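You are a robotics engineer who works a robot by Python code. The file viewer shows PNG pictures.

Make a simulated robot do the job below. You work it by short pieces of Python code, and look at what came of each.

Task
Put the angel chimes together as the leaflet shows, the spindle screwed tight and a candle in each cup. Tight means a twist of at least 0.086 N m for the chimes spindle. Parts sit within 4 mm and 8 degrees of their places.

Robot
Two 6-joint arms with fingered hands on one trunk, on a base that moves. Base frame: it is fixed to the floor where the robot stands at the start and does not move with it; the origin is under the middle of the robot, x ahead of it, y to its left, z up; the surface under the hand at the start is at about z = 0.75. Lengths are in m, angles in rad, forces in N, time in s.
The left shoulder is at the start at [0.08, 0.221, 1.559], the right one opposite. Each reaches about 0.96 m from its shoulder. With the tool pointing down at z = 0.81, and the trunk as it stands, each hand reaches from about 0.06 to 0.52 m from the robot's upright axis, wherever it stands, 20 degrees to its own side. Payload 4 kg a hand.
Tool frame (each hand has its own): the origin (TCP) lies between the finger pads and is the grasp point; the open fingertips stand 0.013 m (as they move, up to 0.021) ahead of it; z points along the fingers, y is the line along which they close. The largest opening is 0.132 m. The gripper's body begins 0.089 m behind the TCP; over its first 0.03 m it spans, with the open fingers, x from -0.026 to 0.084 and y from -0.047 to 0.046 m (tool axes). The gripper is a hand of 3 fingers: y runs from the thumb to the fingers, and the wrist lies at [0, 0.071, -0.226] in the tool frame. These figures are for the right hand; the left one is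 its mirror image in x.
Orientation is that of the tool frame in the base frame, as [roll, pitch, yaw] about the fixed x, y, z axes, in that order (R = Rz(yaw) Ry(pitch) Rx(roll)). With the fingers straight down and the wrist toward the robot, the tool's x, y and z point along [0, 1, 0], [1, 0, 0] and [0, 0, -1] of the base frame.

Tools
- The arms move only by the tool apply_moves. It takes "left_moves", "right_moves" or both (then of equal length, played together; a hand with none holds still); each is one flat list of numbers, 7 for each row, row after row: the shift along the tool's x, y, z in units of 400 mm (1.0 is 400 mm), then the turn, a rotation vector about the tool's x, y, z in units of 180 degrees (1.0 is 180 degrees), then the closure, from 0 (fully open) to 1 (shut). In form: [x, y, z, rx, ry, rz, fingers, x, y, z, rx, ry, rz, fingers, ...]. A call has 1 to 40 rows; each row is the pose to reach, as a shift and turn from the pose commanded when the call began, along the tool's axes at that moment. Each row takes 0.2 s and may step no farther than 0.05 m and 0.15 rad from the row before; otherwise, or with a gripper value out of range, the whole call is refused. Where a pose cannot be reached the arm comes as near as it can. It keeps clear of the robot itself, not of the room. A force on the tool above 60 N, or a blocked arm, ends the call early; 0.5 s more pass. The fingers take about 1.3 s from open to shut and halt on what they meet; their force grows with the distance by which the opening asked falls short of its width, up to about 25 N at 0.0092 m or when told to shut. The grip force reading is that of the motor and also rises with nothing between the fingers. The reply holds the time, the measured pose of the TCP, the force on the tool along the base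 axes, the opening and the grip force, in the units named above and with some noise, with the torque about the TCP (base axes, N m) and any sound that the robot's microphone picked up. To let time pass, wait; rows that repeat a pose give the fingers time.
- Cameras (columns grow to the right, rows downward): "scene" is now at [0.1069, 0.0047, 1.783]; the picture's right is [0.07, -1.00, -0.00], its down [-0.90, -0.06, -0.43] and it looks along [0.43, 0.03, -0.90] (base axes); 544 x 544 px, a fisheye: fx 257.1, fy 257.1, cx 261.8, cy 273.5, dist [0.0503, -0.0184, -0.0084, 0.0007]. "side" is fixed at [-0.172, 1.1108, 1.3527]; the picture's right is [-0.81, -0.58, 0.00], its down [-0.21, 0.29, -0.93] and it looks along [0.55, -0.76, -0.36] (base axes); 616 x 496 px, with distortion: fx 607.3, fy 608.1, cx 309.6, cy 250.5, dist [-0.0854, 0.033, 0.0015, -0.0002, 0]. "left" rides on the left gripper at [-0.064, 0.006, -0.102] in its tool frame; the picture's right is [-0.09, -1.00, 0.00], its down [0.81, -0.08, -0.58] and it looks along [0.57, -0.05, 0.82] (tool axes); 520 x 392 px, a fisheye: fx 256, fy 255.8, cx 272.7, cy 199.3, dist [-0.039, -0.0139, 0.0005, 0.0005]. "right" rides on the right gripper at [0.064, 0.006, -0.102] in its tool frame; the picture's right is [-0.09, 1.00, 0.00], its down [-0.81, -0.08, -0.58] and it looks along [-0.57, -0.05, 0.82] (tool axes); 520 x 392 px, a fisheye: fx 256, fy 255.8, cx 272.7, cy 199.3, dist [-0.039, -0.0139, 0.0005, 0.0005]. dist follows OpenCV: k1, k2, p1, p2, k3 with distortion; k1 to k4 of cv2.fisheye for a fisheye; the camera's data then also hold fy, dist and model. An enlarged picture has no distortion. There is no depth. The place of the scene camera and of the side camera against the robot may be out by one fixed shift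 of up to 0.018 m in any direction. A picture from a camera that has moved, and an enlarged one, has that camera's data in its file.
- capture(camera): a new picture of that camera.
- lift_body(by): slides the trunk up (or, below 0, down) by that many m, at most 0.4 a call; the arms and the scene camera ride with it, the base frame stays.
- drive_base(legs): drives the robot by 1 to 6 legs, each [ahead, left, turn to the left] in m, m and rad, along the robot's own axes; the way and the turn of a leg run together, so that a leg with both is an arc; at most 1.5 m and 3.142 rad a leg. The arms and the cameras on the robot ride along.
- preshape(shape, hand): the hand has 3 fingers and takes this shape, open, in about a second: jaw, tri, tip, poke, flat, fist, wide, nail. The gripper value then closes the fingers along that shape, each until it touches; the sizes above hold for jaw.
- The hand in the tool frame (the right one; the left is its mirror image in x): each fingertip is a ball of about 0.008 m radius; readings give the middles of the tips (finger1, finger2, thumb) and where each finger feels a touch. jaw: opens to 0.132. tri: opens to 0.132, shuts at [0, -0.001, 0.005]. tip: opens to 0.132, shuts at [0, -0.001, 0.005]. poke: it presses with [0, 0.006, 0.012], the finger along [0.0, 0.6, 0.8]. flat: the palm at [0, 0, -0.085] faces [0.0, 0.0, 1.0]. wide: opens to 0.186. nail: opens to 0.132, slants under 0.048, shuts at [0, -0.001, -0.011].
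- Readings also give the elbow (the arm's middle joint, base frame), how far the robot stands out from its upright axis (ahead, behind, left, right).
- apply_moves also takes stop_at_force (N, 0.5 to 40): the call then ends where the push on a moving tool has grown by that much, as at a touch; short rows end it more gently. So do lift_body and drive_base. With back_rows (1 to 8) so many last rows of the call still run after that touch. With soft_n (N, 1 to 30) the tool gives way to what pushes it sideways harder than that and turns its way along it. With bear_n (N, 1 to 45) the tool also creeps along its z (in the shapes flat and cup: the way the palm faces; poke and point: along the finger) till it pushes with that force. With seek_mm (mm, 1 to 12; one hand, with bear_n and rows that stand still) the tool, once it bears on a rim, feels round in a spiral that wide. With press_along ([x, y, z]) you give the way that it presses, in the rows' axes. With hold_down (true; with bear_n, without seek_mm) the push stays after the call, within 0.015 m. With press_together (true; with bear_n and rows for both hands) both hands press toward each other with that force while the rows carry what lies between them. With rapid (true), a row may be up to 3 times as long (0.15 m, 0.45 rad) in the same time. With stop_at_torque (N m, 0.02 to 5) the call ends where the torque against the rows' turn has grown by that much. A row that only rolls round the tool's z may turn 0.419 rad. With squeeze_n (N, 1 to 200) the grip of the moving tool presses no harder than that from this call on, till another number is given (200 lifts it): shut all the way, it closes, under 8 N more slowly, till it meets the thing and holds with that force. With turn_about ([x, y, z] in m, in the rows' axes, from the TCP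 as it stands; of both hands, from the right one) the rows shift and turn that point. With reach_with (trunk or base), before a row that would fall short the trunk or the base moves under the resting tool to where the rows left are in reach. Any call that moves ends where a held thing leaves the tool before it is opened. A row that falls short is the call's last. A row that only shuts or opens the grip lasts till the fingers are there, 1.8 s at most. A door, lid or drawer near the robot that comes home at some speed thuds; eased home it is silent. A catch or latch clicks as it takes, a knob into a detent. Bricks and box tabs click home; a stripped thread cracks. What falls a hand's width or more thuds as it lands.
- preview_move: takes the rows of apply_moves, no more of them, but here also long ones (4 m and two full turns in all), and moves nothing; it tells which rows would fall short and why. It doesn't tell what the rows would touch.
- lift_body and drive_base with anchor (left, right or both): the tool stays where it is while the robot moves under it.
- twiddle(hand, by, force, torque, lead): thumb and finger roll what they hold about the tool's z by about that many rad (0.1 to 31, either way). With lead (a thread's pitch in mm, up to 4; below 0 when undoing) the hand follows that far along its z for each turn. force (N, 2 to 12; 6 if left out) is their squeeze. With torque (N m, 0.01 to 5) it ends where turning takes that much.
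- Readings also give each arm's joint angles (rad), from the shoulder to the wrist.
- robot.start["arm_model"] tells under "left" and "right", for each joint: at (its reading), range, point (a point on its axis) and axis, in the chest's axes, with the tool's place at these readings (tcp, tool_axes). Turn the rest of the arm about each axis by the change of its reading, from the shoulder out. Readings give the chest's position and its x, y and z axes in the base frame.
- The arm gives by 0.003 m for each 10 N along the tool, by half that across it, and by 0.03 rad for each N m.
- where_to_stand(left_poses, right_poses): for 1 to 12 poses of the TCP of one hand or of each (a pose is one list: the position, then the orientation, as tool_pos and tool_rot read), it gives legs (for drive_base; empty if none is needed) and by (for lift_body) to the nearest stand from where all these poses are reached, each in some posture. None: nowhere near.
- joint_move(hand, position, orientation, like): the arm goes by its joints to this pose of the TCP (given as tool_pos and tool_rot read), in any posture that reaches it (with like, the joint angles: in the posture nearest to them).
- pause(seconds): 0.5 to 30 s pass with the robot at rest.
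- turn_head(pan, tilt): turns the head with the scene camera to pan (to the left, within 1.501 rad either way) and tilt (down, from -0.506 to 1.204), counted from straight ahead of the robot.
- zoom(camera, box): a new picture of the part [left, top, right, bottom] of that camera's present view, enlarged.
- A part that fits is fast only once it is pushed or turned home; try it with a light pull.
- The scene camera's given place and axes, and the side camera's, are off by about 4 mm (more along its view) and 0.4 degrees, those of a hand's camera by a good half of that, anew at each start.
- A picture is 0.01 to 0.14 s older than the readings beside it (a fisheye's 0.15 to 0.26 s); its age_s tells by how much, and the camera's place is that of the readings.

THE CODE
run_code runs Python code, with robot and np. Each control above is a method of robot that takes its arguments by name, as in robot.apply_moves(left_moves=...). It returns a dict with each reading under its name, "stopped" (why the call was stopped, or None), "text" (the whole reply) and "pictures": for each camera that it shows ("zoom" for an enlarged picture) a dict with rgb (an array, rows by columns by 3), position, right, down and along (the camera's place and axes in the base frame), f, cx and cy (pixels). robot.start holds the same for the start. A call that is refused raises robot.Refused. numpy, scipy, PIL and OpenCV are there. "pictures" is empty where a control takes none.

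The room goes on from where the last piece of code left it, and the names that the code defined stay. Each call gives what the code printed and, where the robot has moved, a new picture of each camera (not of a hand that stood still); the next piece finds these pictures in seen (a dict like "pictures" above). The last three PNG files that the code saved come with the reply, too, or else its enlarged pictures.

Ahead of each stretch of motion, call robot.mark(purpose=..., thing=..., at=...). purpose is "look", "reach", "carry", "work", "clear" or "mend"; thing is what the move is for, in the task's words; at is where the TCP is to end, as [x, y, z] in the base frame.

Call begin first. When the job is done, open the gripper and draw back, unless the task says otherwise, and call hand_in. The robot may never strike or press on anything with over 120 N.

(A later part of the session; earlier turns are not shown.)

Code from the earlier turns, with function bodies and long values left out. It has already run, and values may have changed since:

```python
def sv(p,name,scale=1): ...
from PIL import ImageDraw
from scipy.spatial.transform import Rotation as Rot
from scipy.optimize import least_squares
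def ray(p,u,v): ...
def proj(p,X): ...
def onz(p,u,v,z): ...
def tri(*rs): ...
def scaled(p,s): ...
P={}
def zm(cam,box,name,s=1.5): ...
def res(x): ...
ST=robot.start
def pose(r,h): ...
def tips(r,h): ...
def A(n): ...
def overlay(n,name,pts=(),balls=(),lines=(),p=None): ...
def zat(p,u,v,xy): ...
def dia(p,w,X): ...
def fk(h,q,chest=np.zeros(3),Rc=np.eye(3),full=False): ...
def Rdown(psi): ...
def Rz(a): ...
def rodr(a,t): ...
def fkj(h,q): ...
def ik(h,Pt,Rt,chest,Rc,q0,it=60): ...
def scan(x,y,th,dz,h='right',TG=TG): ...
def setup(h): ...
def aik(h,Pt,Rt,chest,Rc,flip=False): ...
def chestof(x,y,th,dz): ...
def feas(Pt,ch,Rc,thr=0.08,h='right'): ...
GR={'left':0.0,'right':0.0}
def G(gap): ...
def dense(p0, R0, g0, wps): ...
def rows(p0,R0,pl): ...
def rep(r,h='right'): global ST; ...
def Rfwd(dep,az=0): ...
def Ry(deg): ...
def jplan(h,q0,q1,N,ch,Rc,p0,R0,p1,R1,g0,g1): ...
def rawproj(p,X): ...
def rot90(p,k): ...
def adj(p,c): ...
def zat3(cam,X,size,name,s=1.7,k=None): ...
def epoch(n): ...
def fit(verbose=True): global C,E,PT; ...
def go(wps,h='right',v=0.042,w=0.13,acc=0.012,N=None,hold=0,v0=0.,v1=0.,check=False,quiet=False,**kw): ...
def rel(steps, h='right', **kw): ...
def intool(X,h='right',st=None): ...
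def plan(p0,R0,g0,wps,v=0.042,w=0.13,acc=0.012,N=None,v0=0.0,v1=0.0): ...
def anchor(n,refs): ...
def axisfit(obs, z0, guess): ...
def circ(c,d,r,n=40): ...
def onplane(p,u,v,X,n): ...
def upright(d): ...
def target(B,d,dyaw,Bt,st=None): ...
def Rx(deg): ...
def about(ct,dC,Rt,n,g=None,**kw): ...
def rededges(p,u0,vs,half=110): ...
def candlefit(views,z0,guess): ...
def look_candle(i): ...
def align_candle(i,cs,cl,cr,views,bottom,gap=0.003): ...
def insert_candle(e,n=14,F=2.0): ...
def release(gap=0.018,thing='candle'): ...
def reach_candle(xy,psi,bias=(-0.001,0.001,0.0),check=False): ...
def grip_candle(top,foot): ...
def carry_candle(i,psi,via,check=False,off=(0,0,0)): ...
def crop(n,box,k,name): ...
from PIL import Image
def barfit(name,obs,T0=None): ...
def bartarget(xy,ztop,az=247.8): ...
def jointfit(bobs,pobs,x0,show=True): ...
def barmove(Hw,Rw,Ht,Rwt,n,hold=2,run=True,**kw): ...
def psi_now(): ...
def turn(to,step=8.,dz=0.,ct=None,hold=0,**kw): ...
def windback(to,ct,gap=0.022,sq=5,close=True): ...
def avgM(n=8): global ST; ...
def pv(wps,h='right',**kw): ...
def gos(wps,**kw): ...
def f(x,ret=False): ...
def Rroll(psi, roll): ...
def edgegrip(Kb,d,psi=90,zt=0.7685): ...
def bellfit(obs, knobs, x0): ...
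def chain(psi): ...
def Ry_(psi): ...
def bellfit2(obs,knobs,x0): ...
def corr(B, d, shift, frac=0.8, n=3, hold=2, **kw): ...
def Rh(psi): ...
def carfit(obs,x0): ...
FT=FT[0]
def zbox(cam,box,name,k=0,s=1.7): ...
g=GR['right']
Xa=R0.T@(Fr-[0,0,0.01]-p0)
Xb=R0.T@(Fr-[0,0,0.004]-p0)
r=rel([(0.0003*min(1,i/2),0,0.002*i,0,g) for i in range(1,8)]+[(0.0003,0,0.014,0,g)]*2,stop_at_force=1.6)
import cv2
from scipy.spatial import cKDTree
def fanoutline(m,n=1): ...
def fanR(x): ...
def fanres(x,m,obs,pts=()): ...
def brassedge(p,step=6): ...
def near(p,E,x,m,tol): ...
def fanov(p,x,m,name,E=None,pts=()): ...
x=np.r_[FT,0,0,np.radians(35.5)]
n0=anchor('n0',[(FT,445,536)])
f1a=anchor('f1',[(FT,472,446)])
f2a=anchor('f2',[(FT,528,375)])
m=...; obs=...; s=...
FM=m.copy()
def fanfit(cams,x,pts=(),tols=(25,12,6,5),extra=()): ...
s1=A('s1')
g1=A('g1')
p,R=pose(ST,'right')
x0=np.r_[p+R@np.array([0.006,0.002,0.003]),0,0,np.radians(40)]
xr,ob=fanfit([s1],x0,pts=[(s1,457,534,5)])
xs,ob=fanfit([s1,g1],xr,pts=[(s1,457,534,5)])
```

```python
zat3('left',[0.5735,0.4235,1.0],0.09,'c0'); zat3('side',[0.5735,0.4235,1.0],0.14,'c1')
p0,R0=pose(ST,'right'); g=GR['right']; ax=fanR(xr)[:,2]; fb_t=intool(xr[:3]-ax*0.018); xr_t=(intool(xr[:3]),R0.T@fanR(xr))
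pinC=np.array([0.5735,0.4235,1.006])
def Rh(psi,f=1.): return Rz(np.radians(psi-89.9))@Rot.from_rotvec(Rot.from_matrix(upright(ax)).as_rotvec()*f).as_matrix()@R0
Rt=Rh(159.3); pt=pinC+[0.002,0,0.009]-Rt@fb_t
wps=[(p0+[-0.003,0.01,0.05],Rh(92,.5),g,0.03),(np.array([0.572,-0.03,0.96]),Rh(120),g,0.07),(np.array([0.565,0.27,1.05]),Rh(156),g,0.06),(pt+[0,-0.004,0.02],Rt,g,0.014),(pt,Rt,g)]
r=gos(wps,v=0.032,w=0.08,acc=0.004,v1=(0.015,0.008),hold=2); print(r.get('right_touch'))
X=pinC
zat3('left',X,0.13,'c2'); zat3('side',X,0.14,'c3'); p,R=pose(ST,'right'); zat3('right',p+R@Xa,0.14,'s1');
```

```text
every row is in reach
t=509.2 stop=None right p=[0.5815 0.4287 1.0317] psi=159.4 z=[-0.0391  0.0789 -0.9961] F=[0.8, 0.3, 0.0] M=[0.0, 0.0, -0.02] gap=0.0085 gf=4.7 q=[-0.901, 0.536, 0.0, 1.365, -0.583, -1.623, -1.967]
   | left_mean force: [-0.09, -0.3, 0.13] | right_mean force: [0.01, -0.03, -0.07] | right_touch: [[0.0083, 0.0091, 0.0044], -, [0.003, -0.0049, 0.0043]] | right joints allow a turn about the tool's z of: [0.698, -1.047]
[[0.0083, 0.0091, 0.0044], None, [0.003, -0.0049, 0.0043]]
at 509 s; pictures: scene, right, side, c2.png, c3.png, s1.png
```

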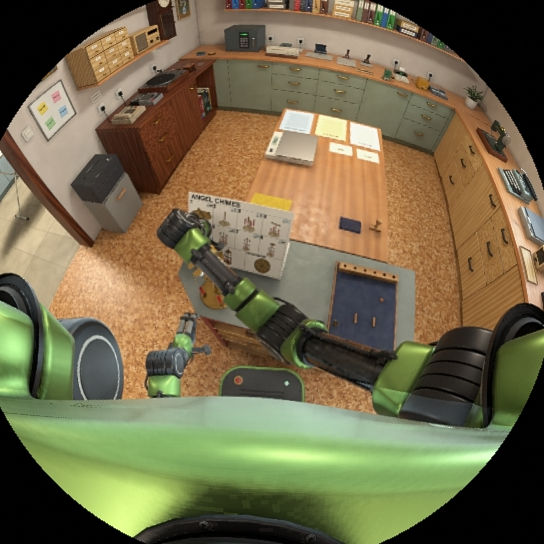

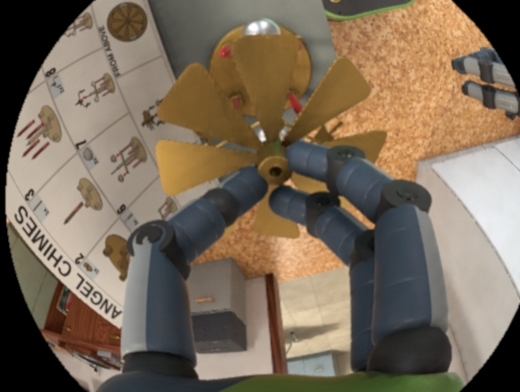

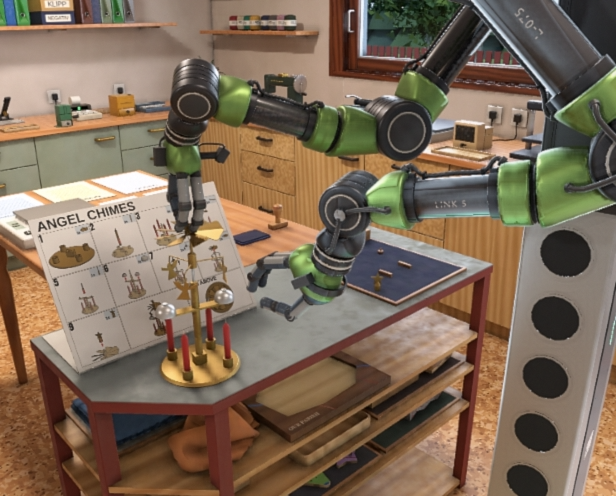

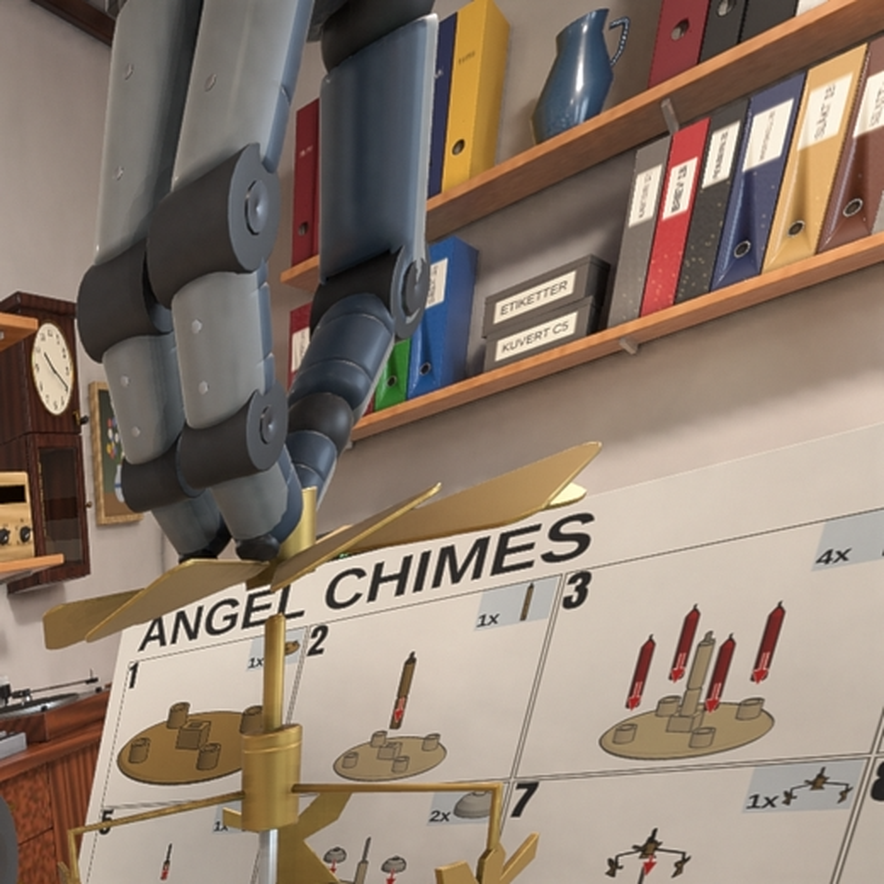

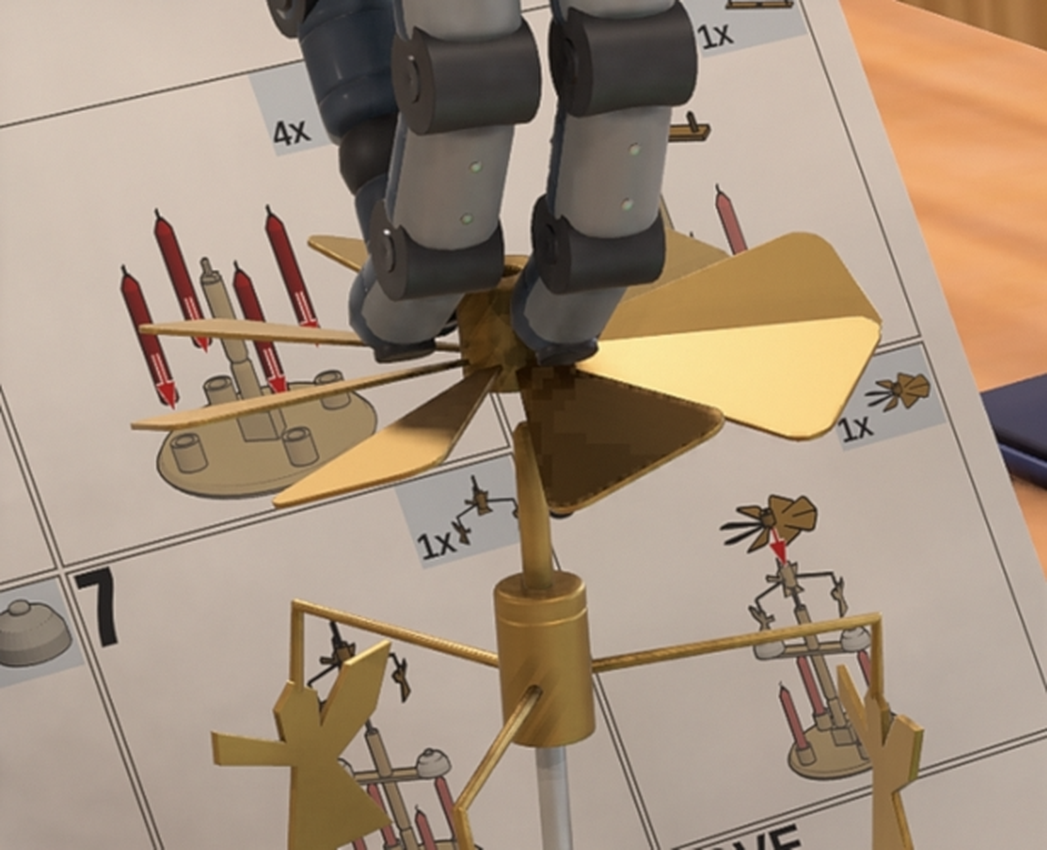

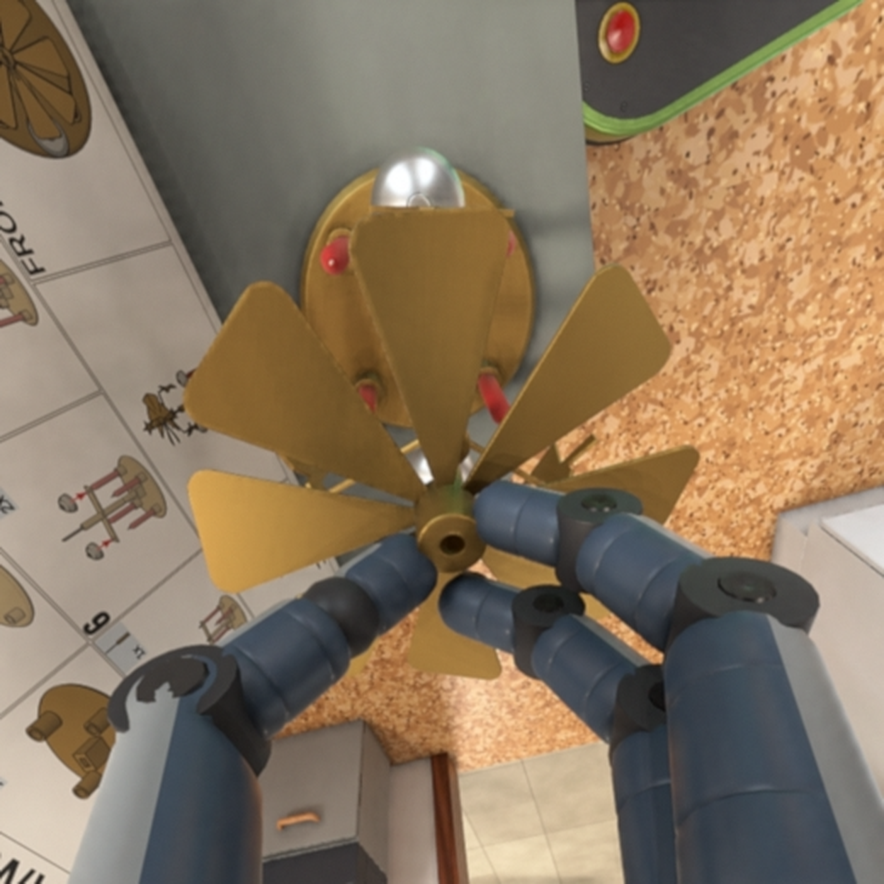

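```python
PC=tri(ray(A('c2'),276,617),ray(A('c3'),526,424)); print(PC); PC=PC[0]
c2=anchor('c2',[(PC,276,617)]); c3=anchor('c3',[(PC,526,424)])
pa=axisfit([(c2,276,617,0),(c2,270,826,0),(c3,526,424,0),(c3,549,728,0)],PC[2],PC); print('pin axis',pa)
p,R=pose(ST,'right'); Rf=R@xr_t[1]; x0=np.r_[p+R@xr_t[0],0,0,np.arctan2(Rf[1,0],Rf[0,0])]
E3=[(139,329),(131,426),(273,502),(330,496),(400,479),(446,455),(566,513),(640,477),(724,420),(660,393),(800,440),(720,420),(850,380),(881,327),(850,275),(805,233),(730,255),(760,325),(307,242),(530,420),(545,480),(370,440),(480,400)]
E2=[(44,625),(50,647),(86,639),(140,620),(200,596),(600,447),(588,442),(520,466),(560,495),(500,525),(420,539),(440,485),(380,515),(330,559),(190,560),(120,592),(585,493)]
x,ob=fanfit([],x0,tols=(1,1),extra=[(c2,E2),(c3,E3)]); ax=fanR(x)[:,2]; FB=x[:3]-ax*0.018; print((FB-PC)*1000,ax)
fanov(c2,x,FM,'o1',E2,[PC,FB]); fanov(c3,x,FM,'o2',E3,[PC,FB])
zat3('left',PC+[0,0,0.008],0.05,'c4');
```

```text
(array([0.5734, 0.4237, 1.0061]), [np.float64(0.5), np.float64(0.5)])
c2 anchor mm 0.54
c3 anchor mm 0.54
axis res mm [-0.  0. -0. -0.]
pin axis (array([0.5734, 0.4237, 1.0061]), array([-0.0008, -0.0001,  1.    ]))
fit [0.5759 0.424  1.0319] axis [-0.01   0.042  0.999] yaw 21.8 med 0.33
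[ 2.72   -0.4887  7.7714] [-0.01    0.0417  0.9991]
at 509 s; pictures: o1.png, o2.png, c4.png
```

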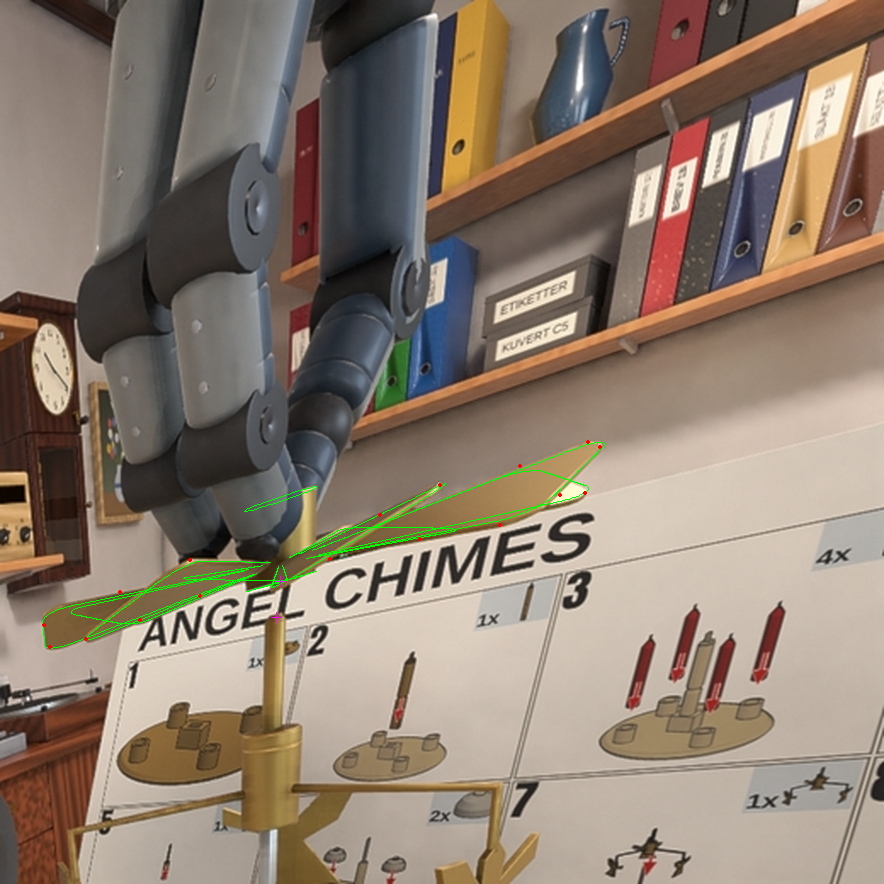

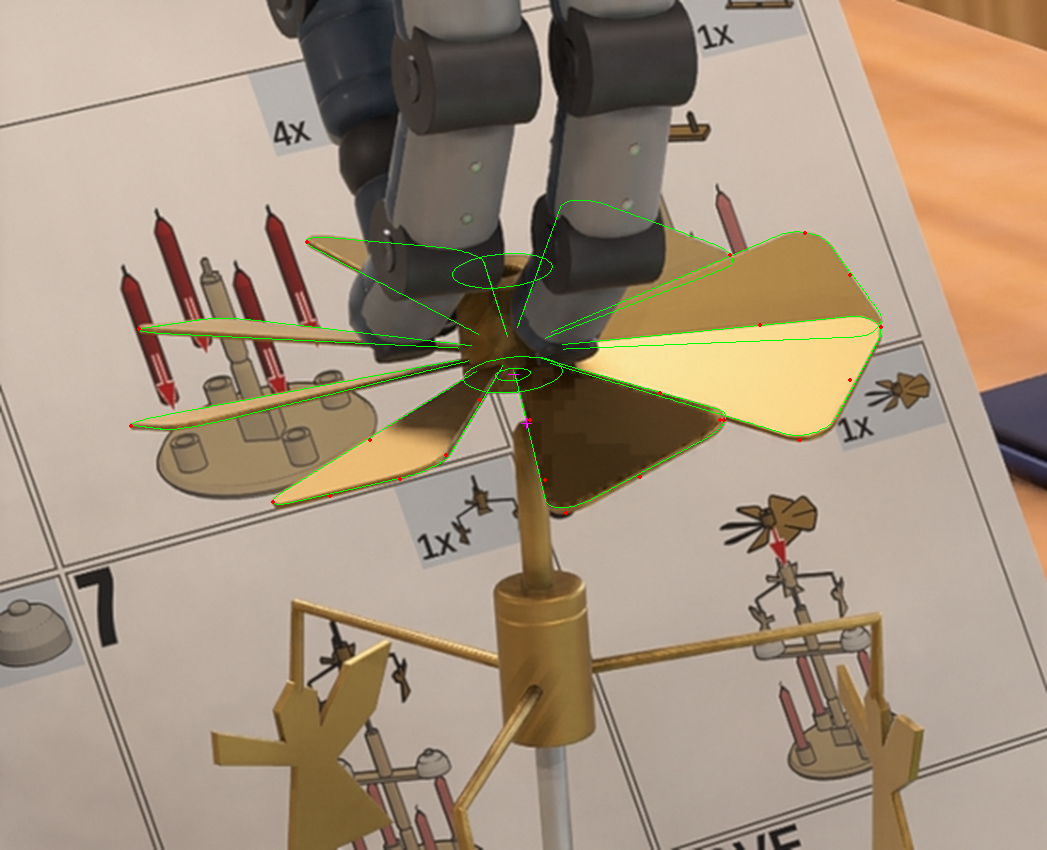

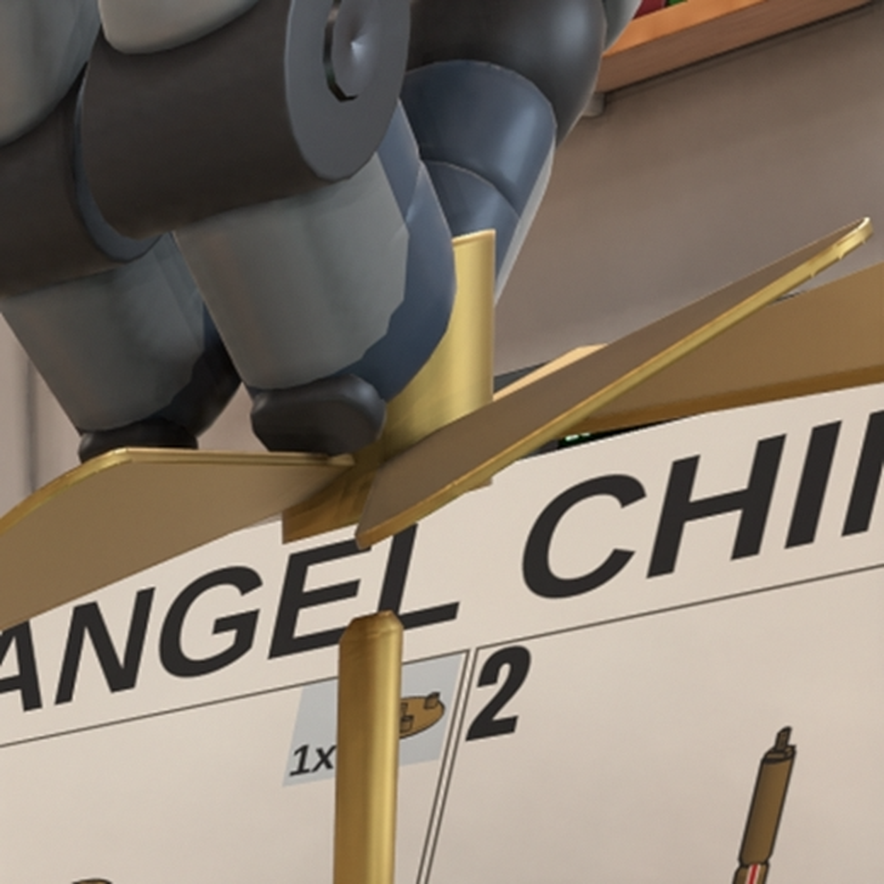

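```python
q=A('c1'); u,v=proj(q,PC); print(u,v)
im=Image.fromarray(np.ascontiguousarray(q['rgb'])).crop((int(u-100),int(v-60),int(u+100),int(v+240))).resize((600,900),Image.BICUBIC); d=ImageDraw.Draw(im)
for dz in (0,-0.01,-0.028):
    a,b=proj(q,PC+[0,0,dz]); a=(a-int(u-100))*3; b=(b-int(v-60))*3; d.line([a-6,b,a+6,b],fill=(0,255,0)); d.line([a,b-6,a,b+6],fill=(0,255,0))
im.save('o1.png'); print(proj(A('c3'),PC))
```

```text
522.4003666057993 392.2074084556775
[525.6154 427.081 ]
at 509 s; pictures: o1.png
```

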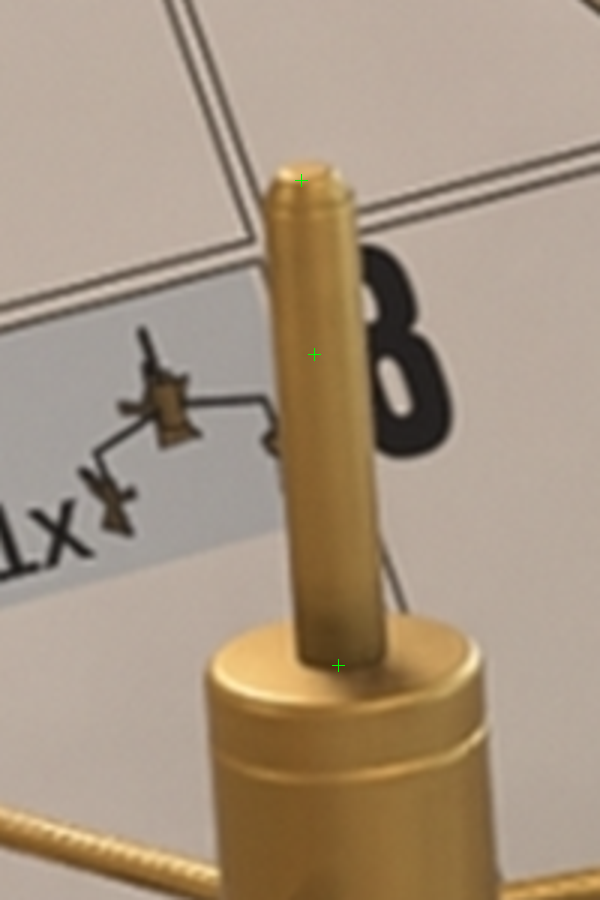

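```python
xprev=x.copy(); pprev=pose(ST,'right')
r=corr(FB,ax,[-0.0024,0.0004,-0.004],frac=0.8,n=3,stop_at_force=2)
zat3('left',X,0.13,'c2'); zat3('side',X,0.14,'c3'); zat3('left',PC+[0,0,0.008],0.05,'c4');
```

```text
t=510.3 stop=None right p=[0.5793 0.4283 1.0281] psi=159.6 z=[-0.0452  0.1077 -0.9932] F=[0.6, -0.1, -0.1] M=[-0.03, -0.02, -0.03] gap=0.0085 gf=5.1 q=[-0.895, 0.515, 0.0, 1.388, -0.56, -1.607, -1.955]
   | left_mean force: [-0.16, -0.03, -0.17] | right_mean force: [0.28, 0.06, -0.34] | right_touch: [[0.0087, 0.0093, 0.0041], -, [0.0035, -0.0053, 0.0048]] | right joints allow a turn about the tool's z of: [0.698, -1.047]
at 510 s; pictures: scene, right, side, c2.png, c3.png, c4.png
```

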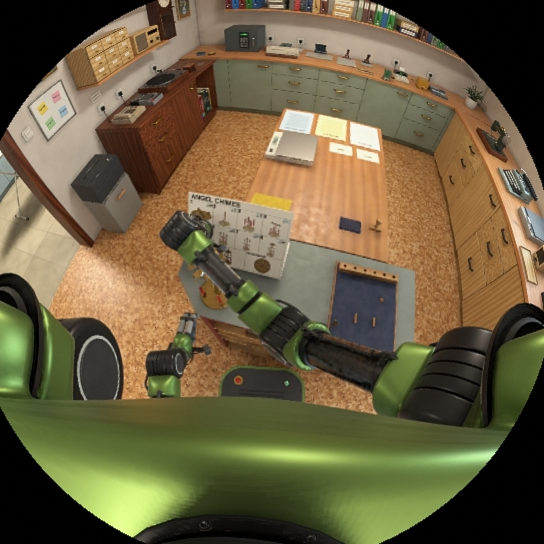

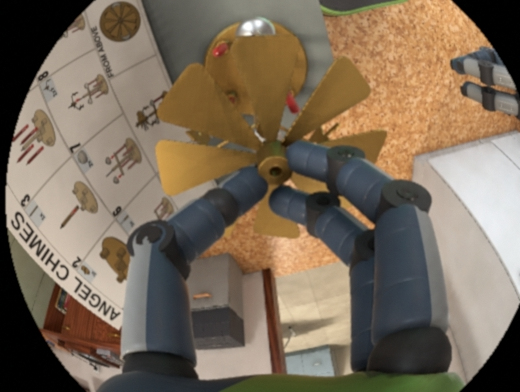

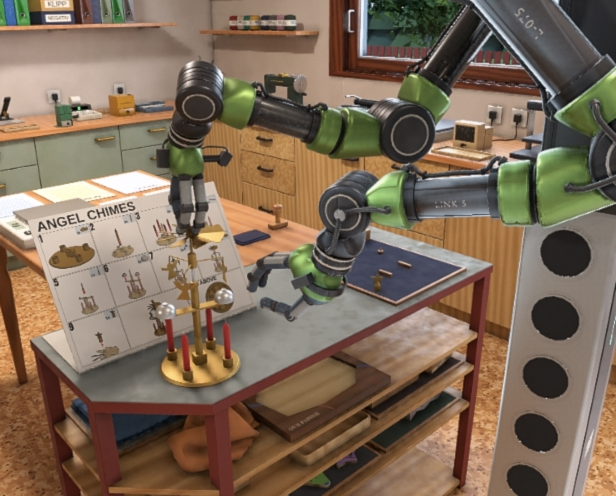

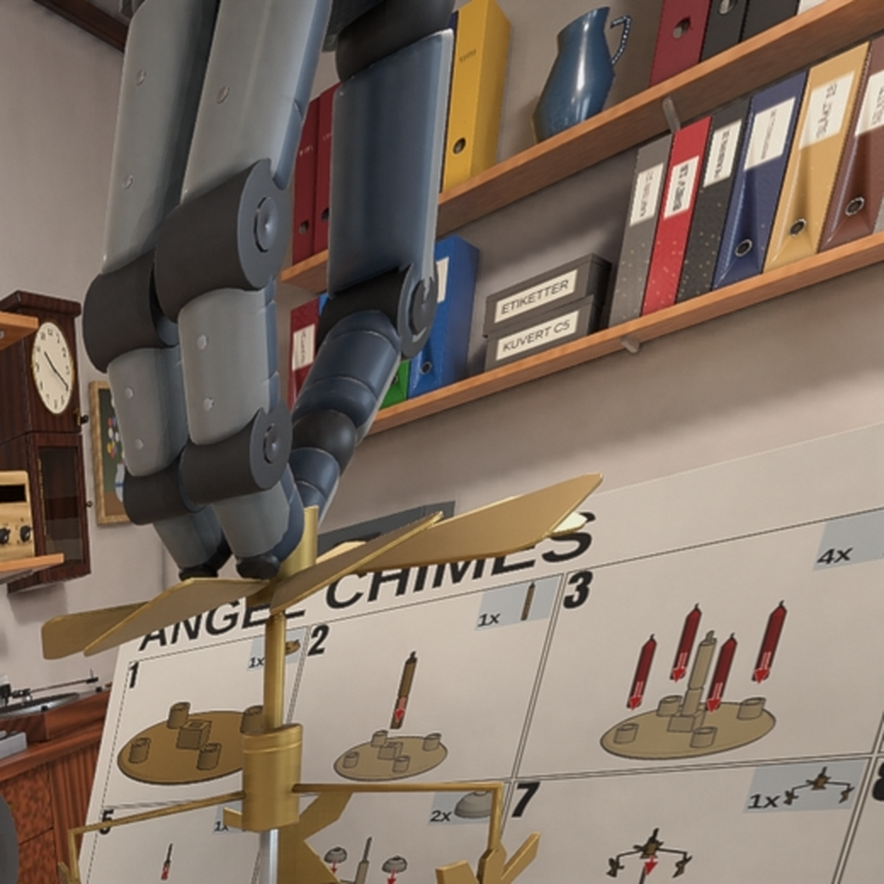

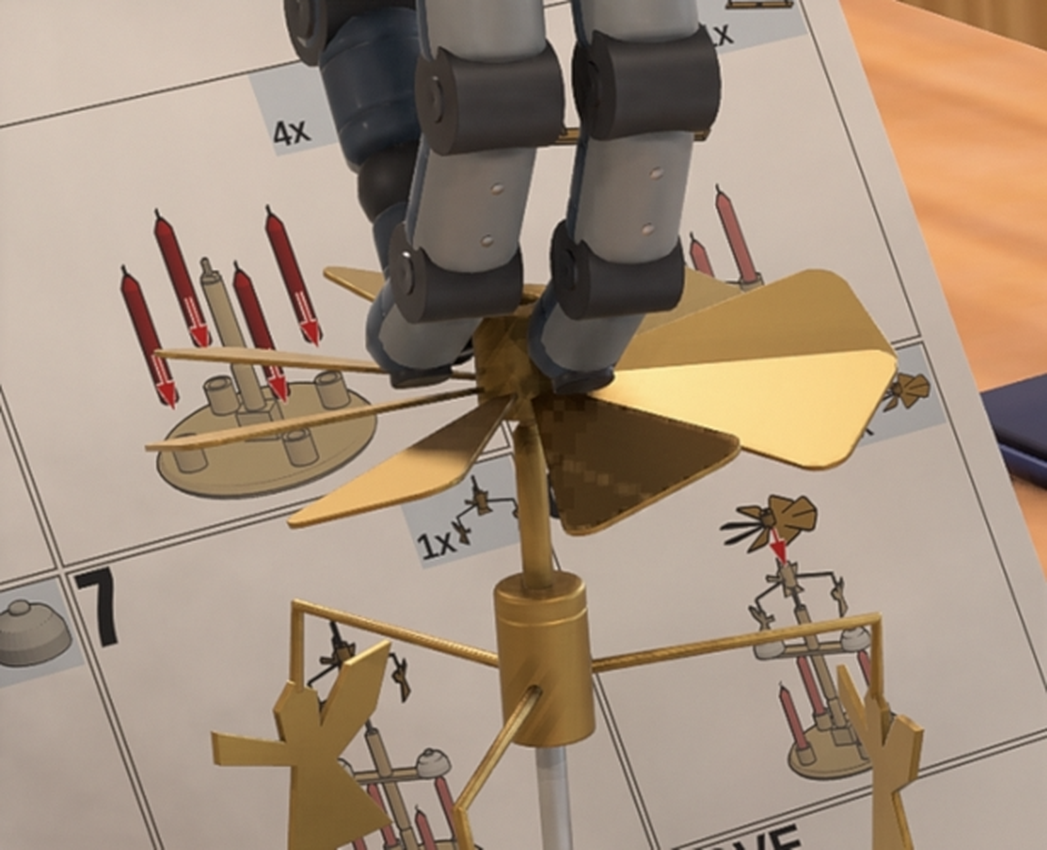

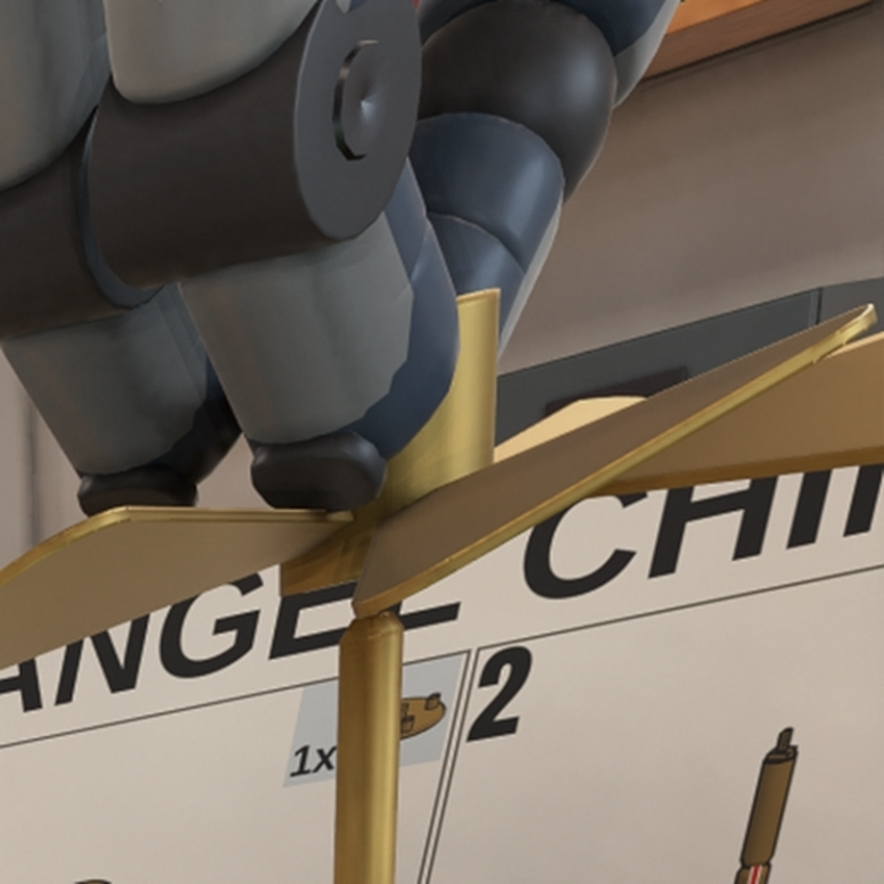

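```python
c2=anchor('c2',[(PC,276.5,617)]); c3=anchor('c3',[(PC,527.3,424)])
E3=[(155,354),(146,448),(288,524),(345,519),(410,502),(462,478),(582,534),(655,499),(739,445),(675,420),(818,468),(735,448),(866,417),(896,360),(865,312),(822,269),(748,289),(775,357),(324,272),(545,445),(560,505),(385,462)]
E2=[(42,636),(49,659),(84,654),(140,637),(200,614),(602,479),(591,474),(522,494),(562,522),(500,551),(420,562),(443,513),(381,540),(190,578),(120,607),(586,522)]
x,ob=fanfit([],np.r_[xprev[:3]+[-0.0024,0,-0.004],0,0,xprev[5]],tols=(1,1),extra=[(c2,E2),(c3,E3)]); ax=fanR(x)[:,2]; FB=x[:3]-ax*0.018; print((FB-PC)*1000,ax)
fanov(c3,x,FM,'o2',E3,[PC,FB])
```

```text
c2 anchor mm 0.64
c3 anchor mm 0.6
fit [0.5734 0.4233 1.0275] axis [-0.003  0.02   1.   ] yaw 21.5 med 0.25
[ 0.0465 -0.7391  3.4045] [-0.0029  0.0196  0.9998]
at 510 s; pictures: o2.png
```

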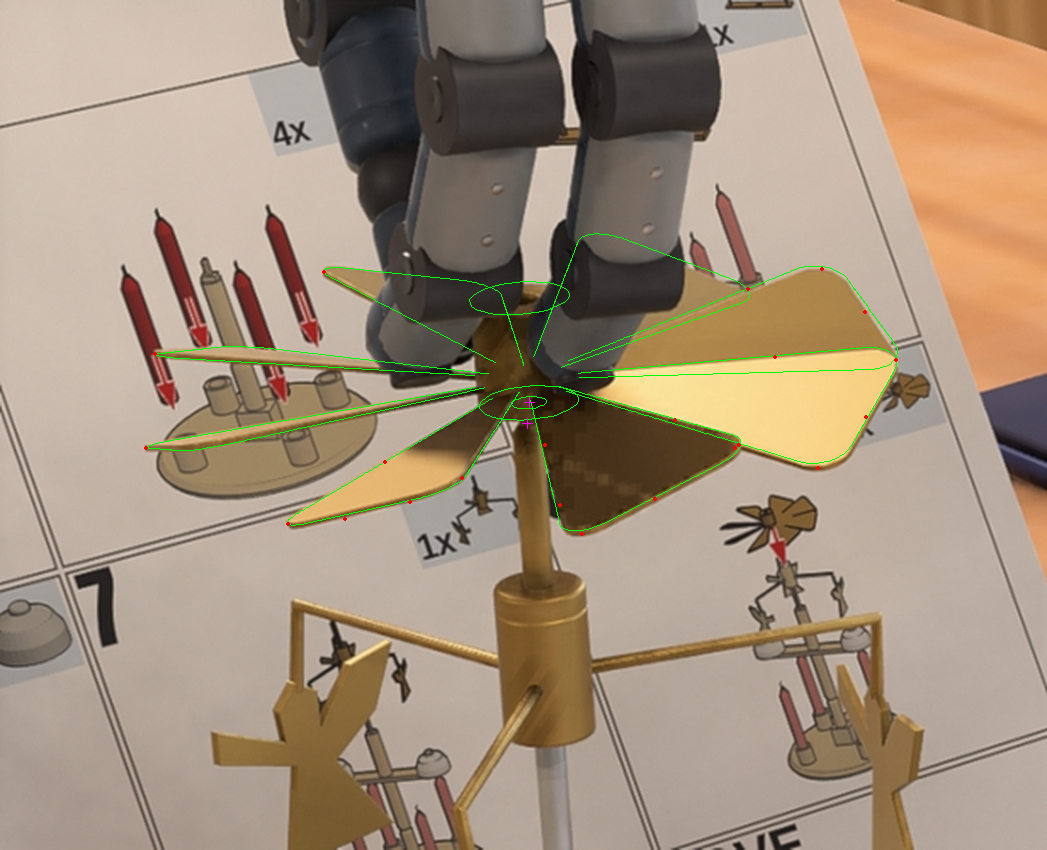

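```python
g=GR['right']
st=[(0,0.0004,-0.001,0,g)]+[(0,0.0004,-0.001-0.0013*i,0,g) for i in range(1,7)]+[(0,0.0002,-0.009-0.0025*i,0,g) for i in range(1,9)]+[(0,0.0002,-0.029-0.0015*i,0,g) for i in range(1,5)]
r=rel(st,stop_at_force=1.8); print(r.get('right_touch'))
zat3('left',X-[0,0,0.015],0.09,'c2'); zat3('side',X-[0,0,0.015],0.14,'c3');
```

```text
t=514.8 stop=stopped in row 19 (right hand): the force on the tool changed by as much as was asked; the commanded pose now lies on the row's line, as far along as the tool got right p=[0.5787 0.4282 0.9969] psi=159.4 z=[-0.0467  0.1085 -0.993 ] F=[0.1, 0.3, -0.4] M=[0.0, 0.01, -0.02] gap=0.0089 gf=5.1 q=[-0.897, 0.499, 0.0, 1.321, -0.56, -1.539, -1.909]
   | right_touch: [[0.0089, 0.009, 0.004], -, [0.0016, -0.0052, 0.0048]] | right joints allow a turn about the tool's z of: [0.873, -1.047] | stopped in row 19 (right hand): the force on the tool changed by as much as was asked; the commanded pose now lies on the row's line, as far along as the tool got
[[0.0089, 0.009, 0.004], None, [0.0016, -0.0052, 0.0048]]
at 515 s; pictures: scene, right, side, c2.png, c3.png
```

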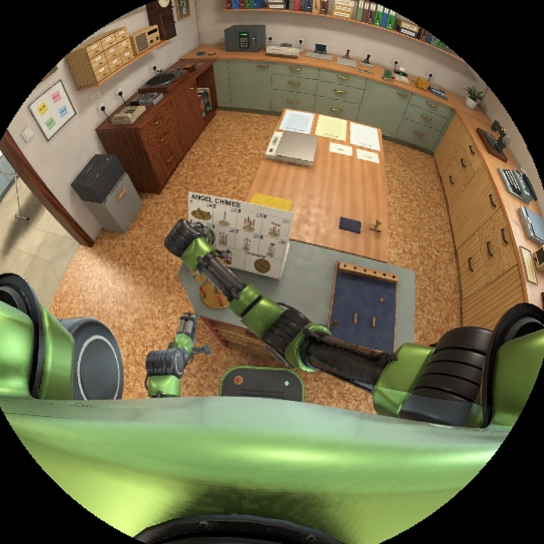

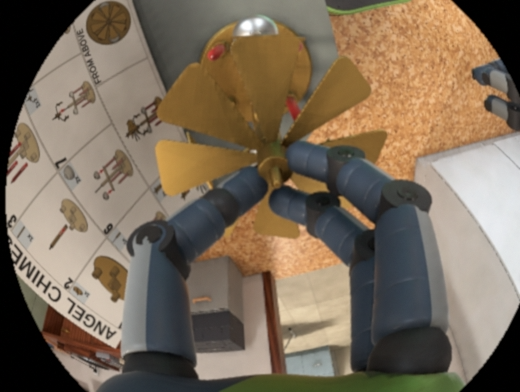

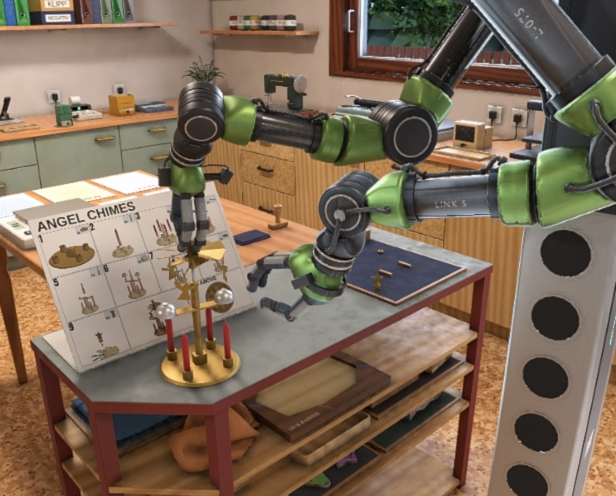

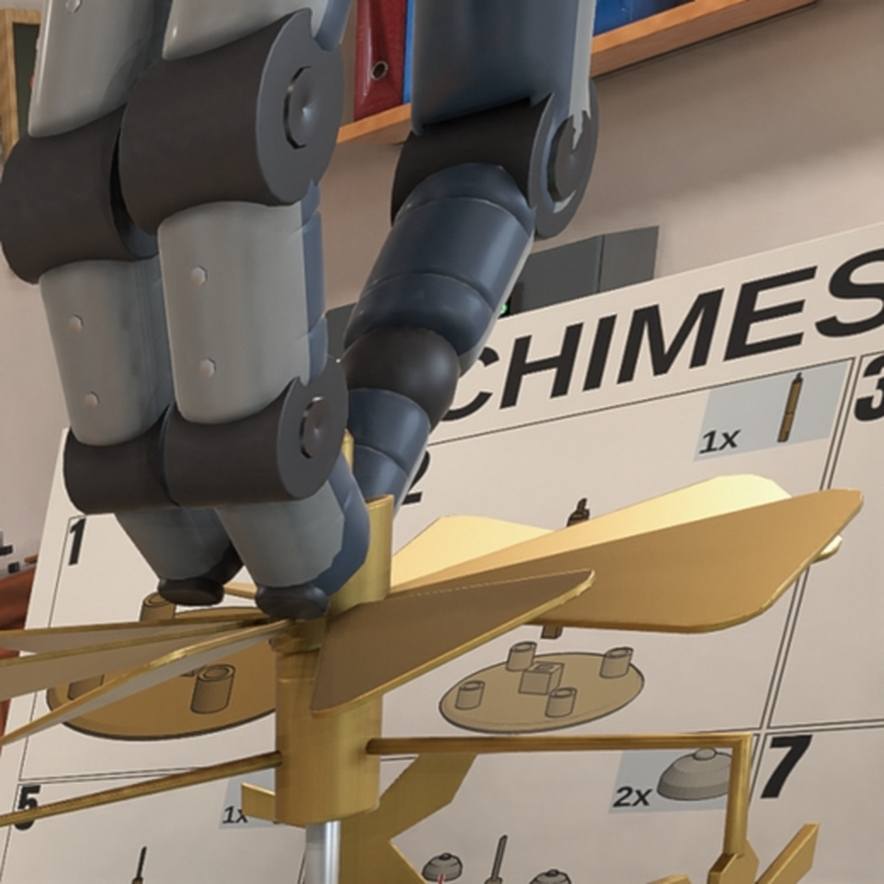

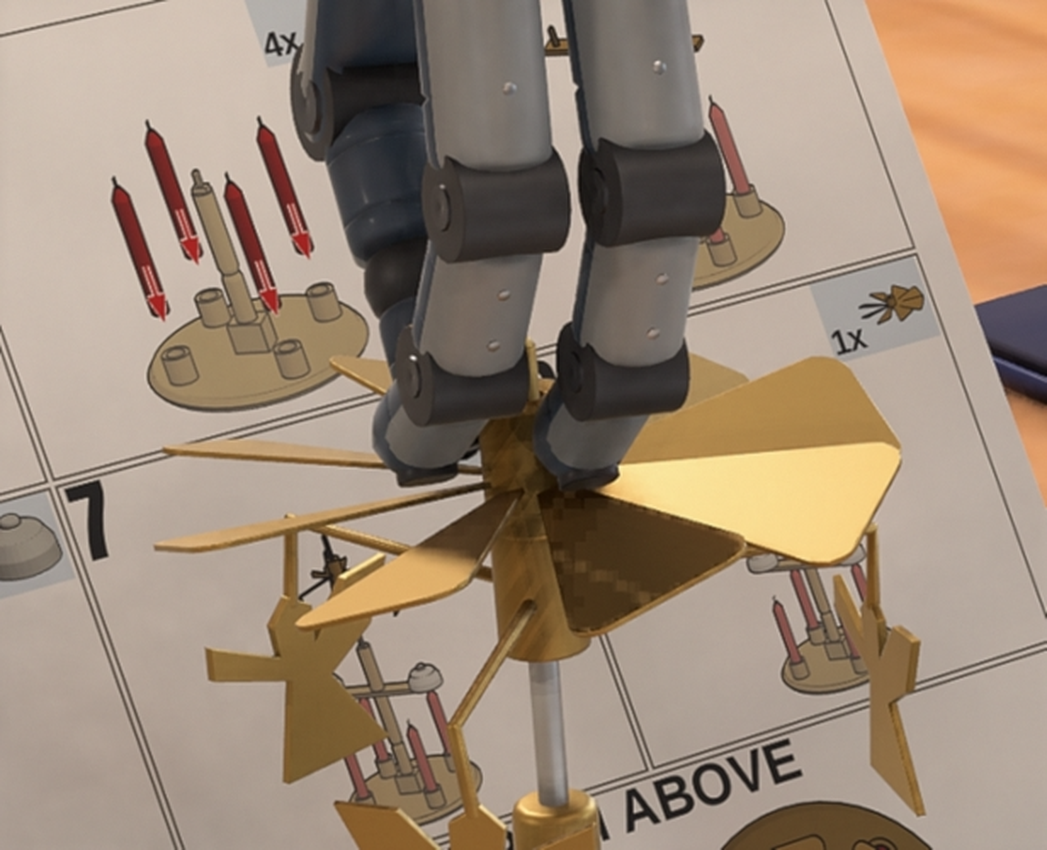

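```python
ok=release(0.019,'fan'); print(ok, ST.get('right_touch'),ST['right_fingertips'])
zat3('left',X-[0,0,0.015],0.09,'c2'); zat3('scene',[0.467,-0.055,0.782],0.07,'f1'); zat3('side',[0.467,-0.055,0.782],0.07,'f2');
```

```text
t=515.7 stop=None right p=[0.5786 0.4282 0.9971] psi=159.5 z=[-0.0444  0.1096 -0.993 ] F=[0.6, 0.8, 0.5] M=[-0.03, 0.03, 0.0] gap=0.017 gf=0.0 q=[-0.897, 0.499, 0.0, 1.323, -0.56, -1.539, -1.909]
   | left_mean force: [0.23, -0.1, -0.21] | right_mean force: [0.1, 0.44, 0.21] | right joints allow a turn about the tool's z of: [0.873, -1.047]
True None [[0.0124, 0.0188, 0.0049], [-0.0121, 0.0097, 0.0035], [-0.0001, -0.0147, 0.0028]]
at 516 s; pictures: scene, right, side, c2.png, f1.png, f2.png
```

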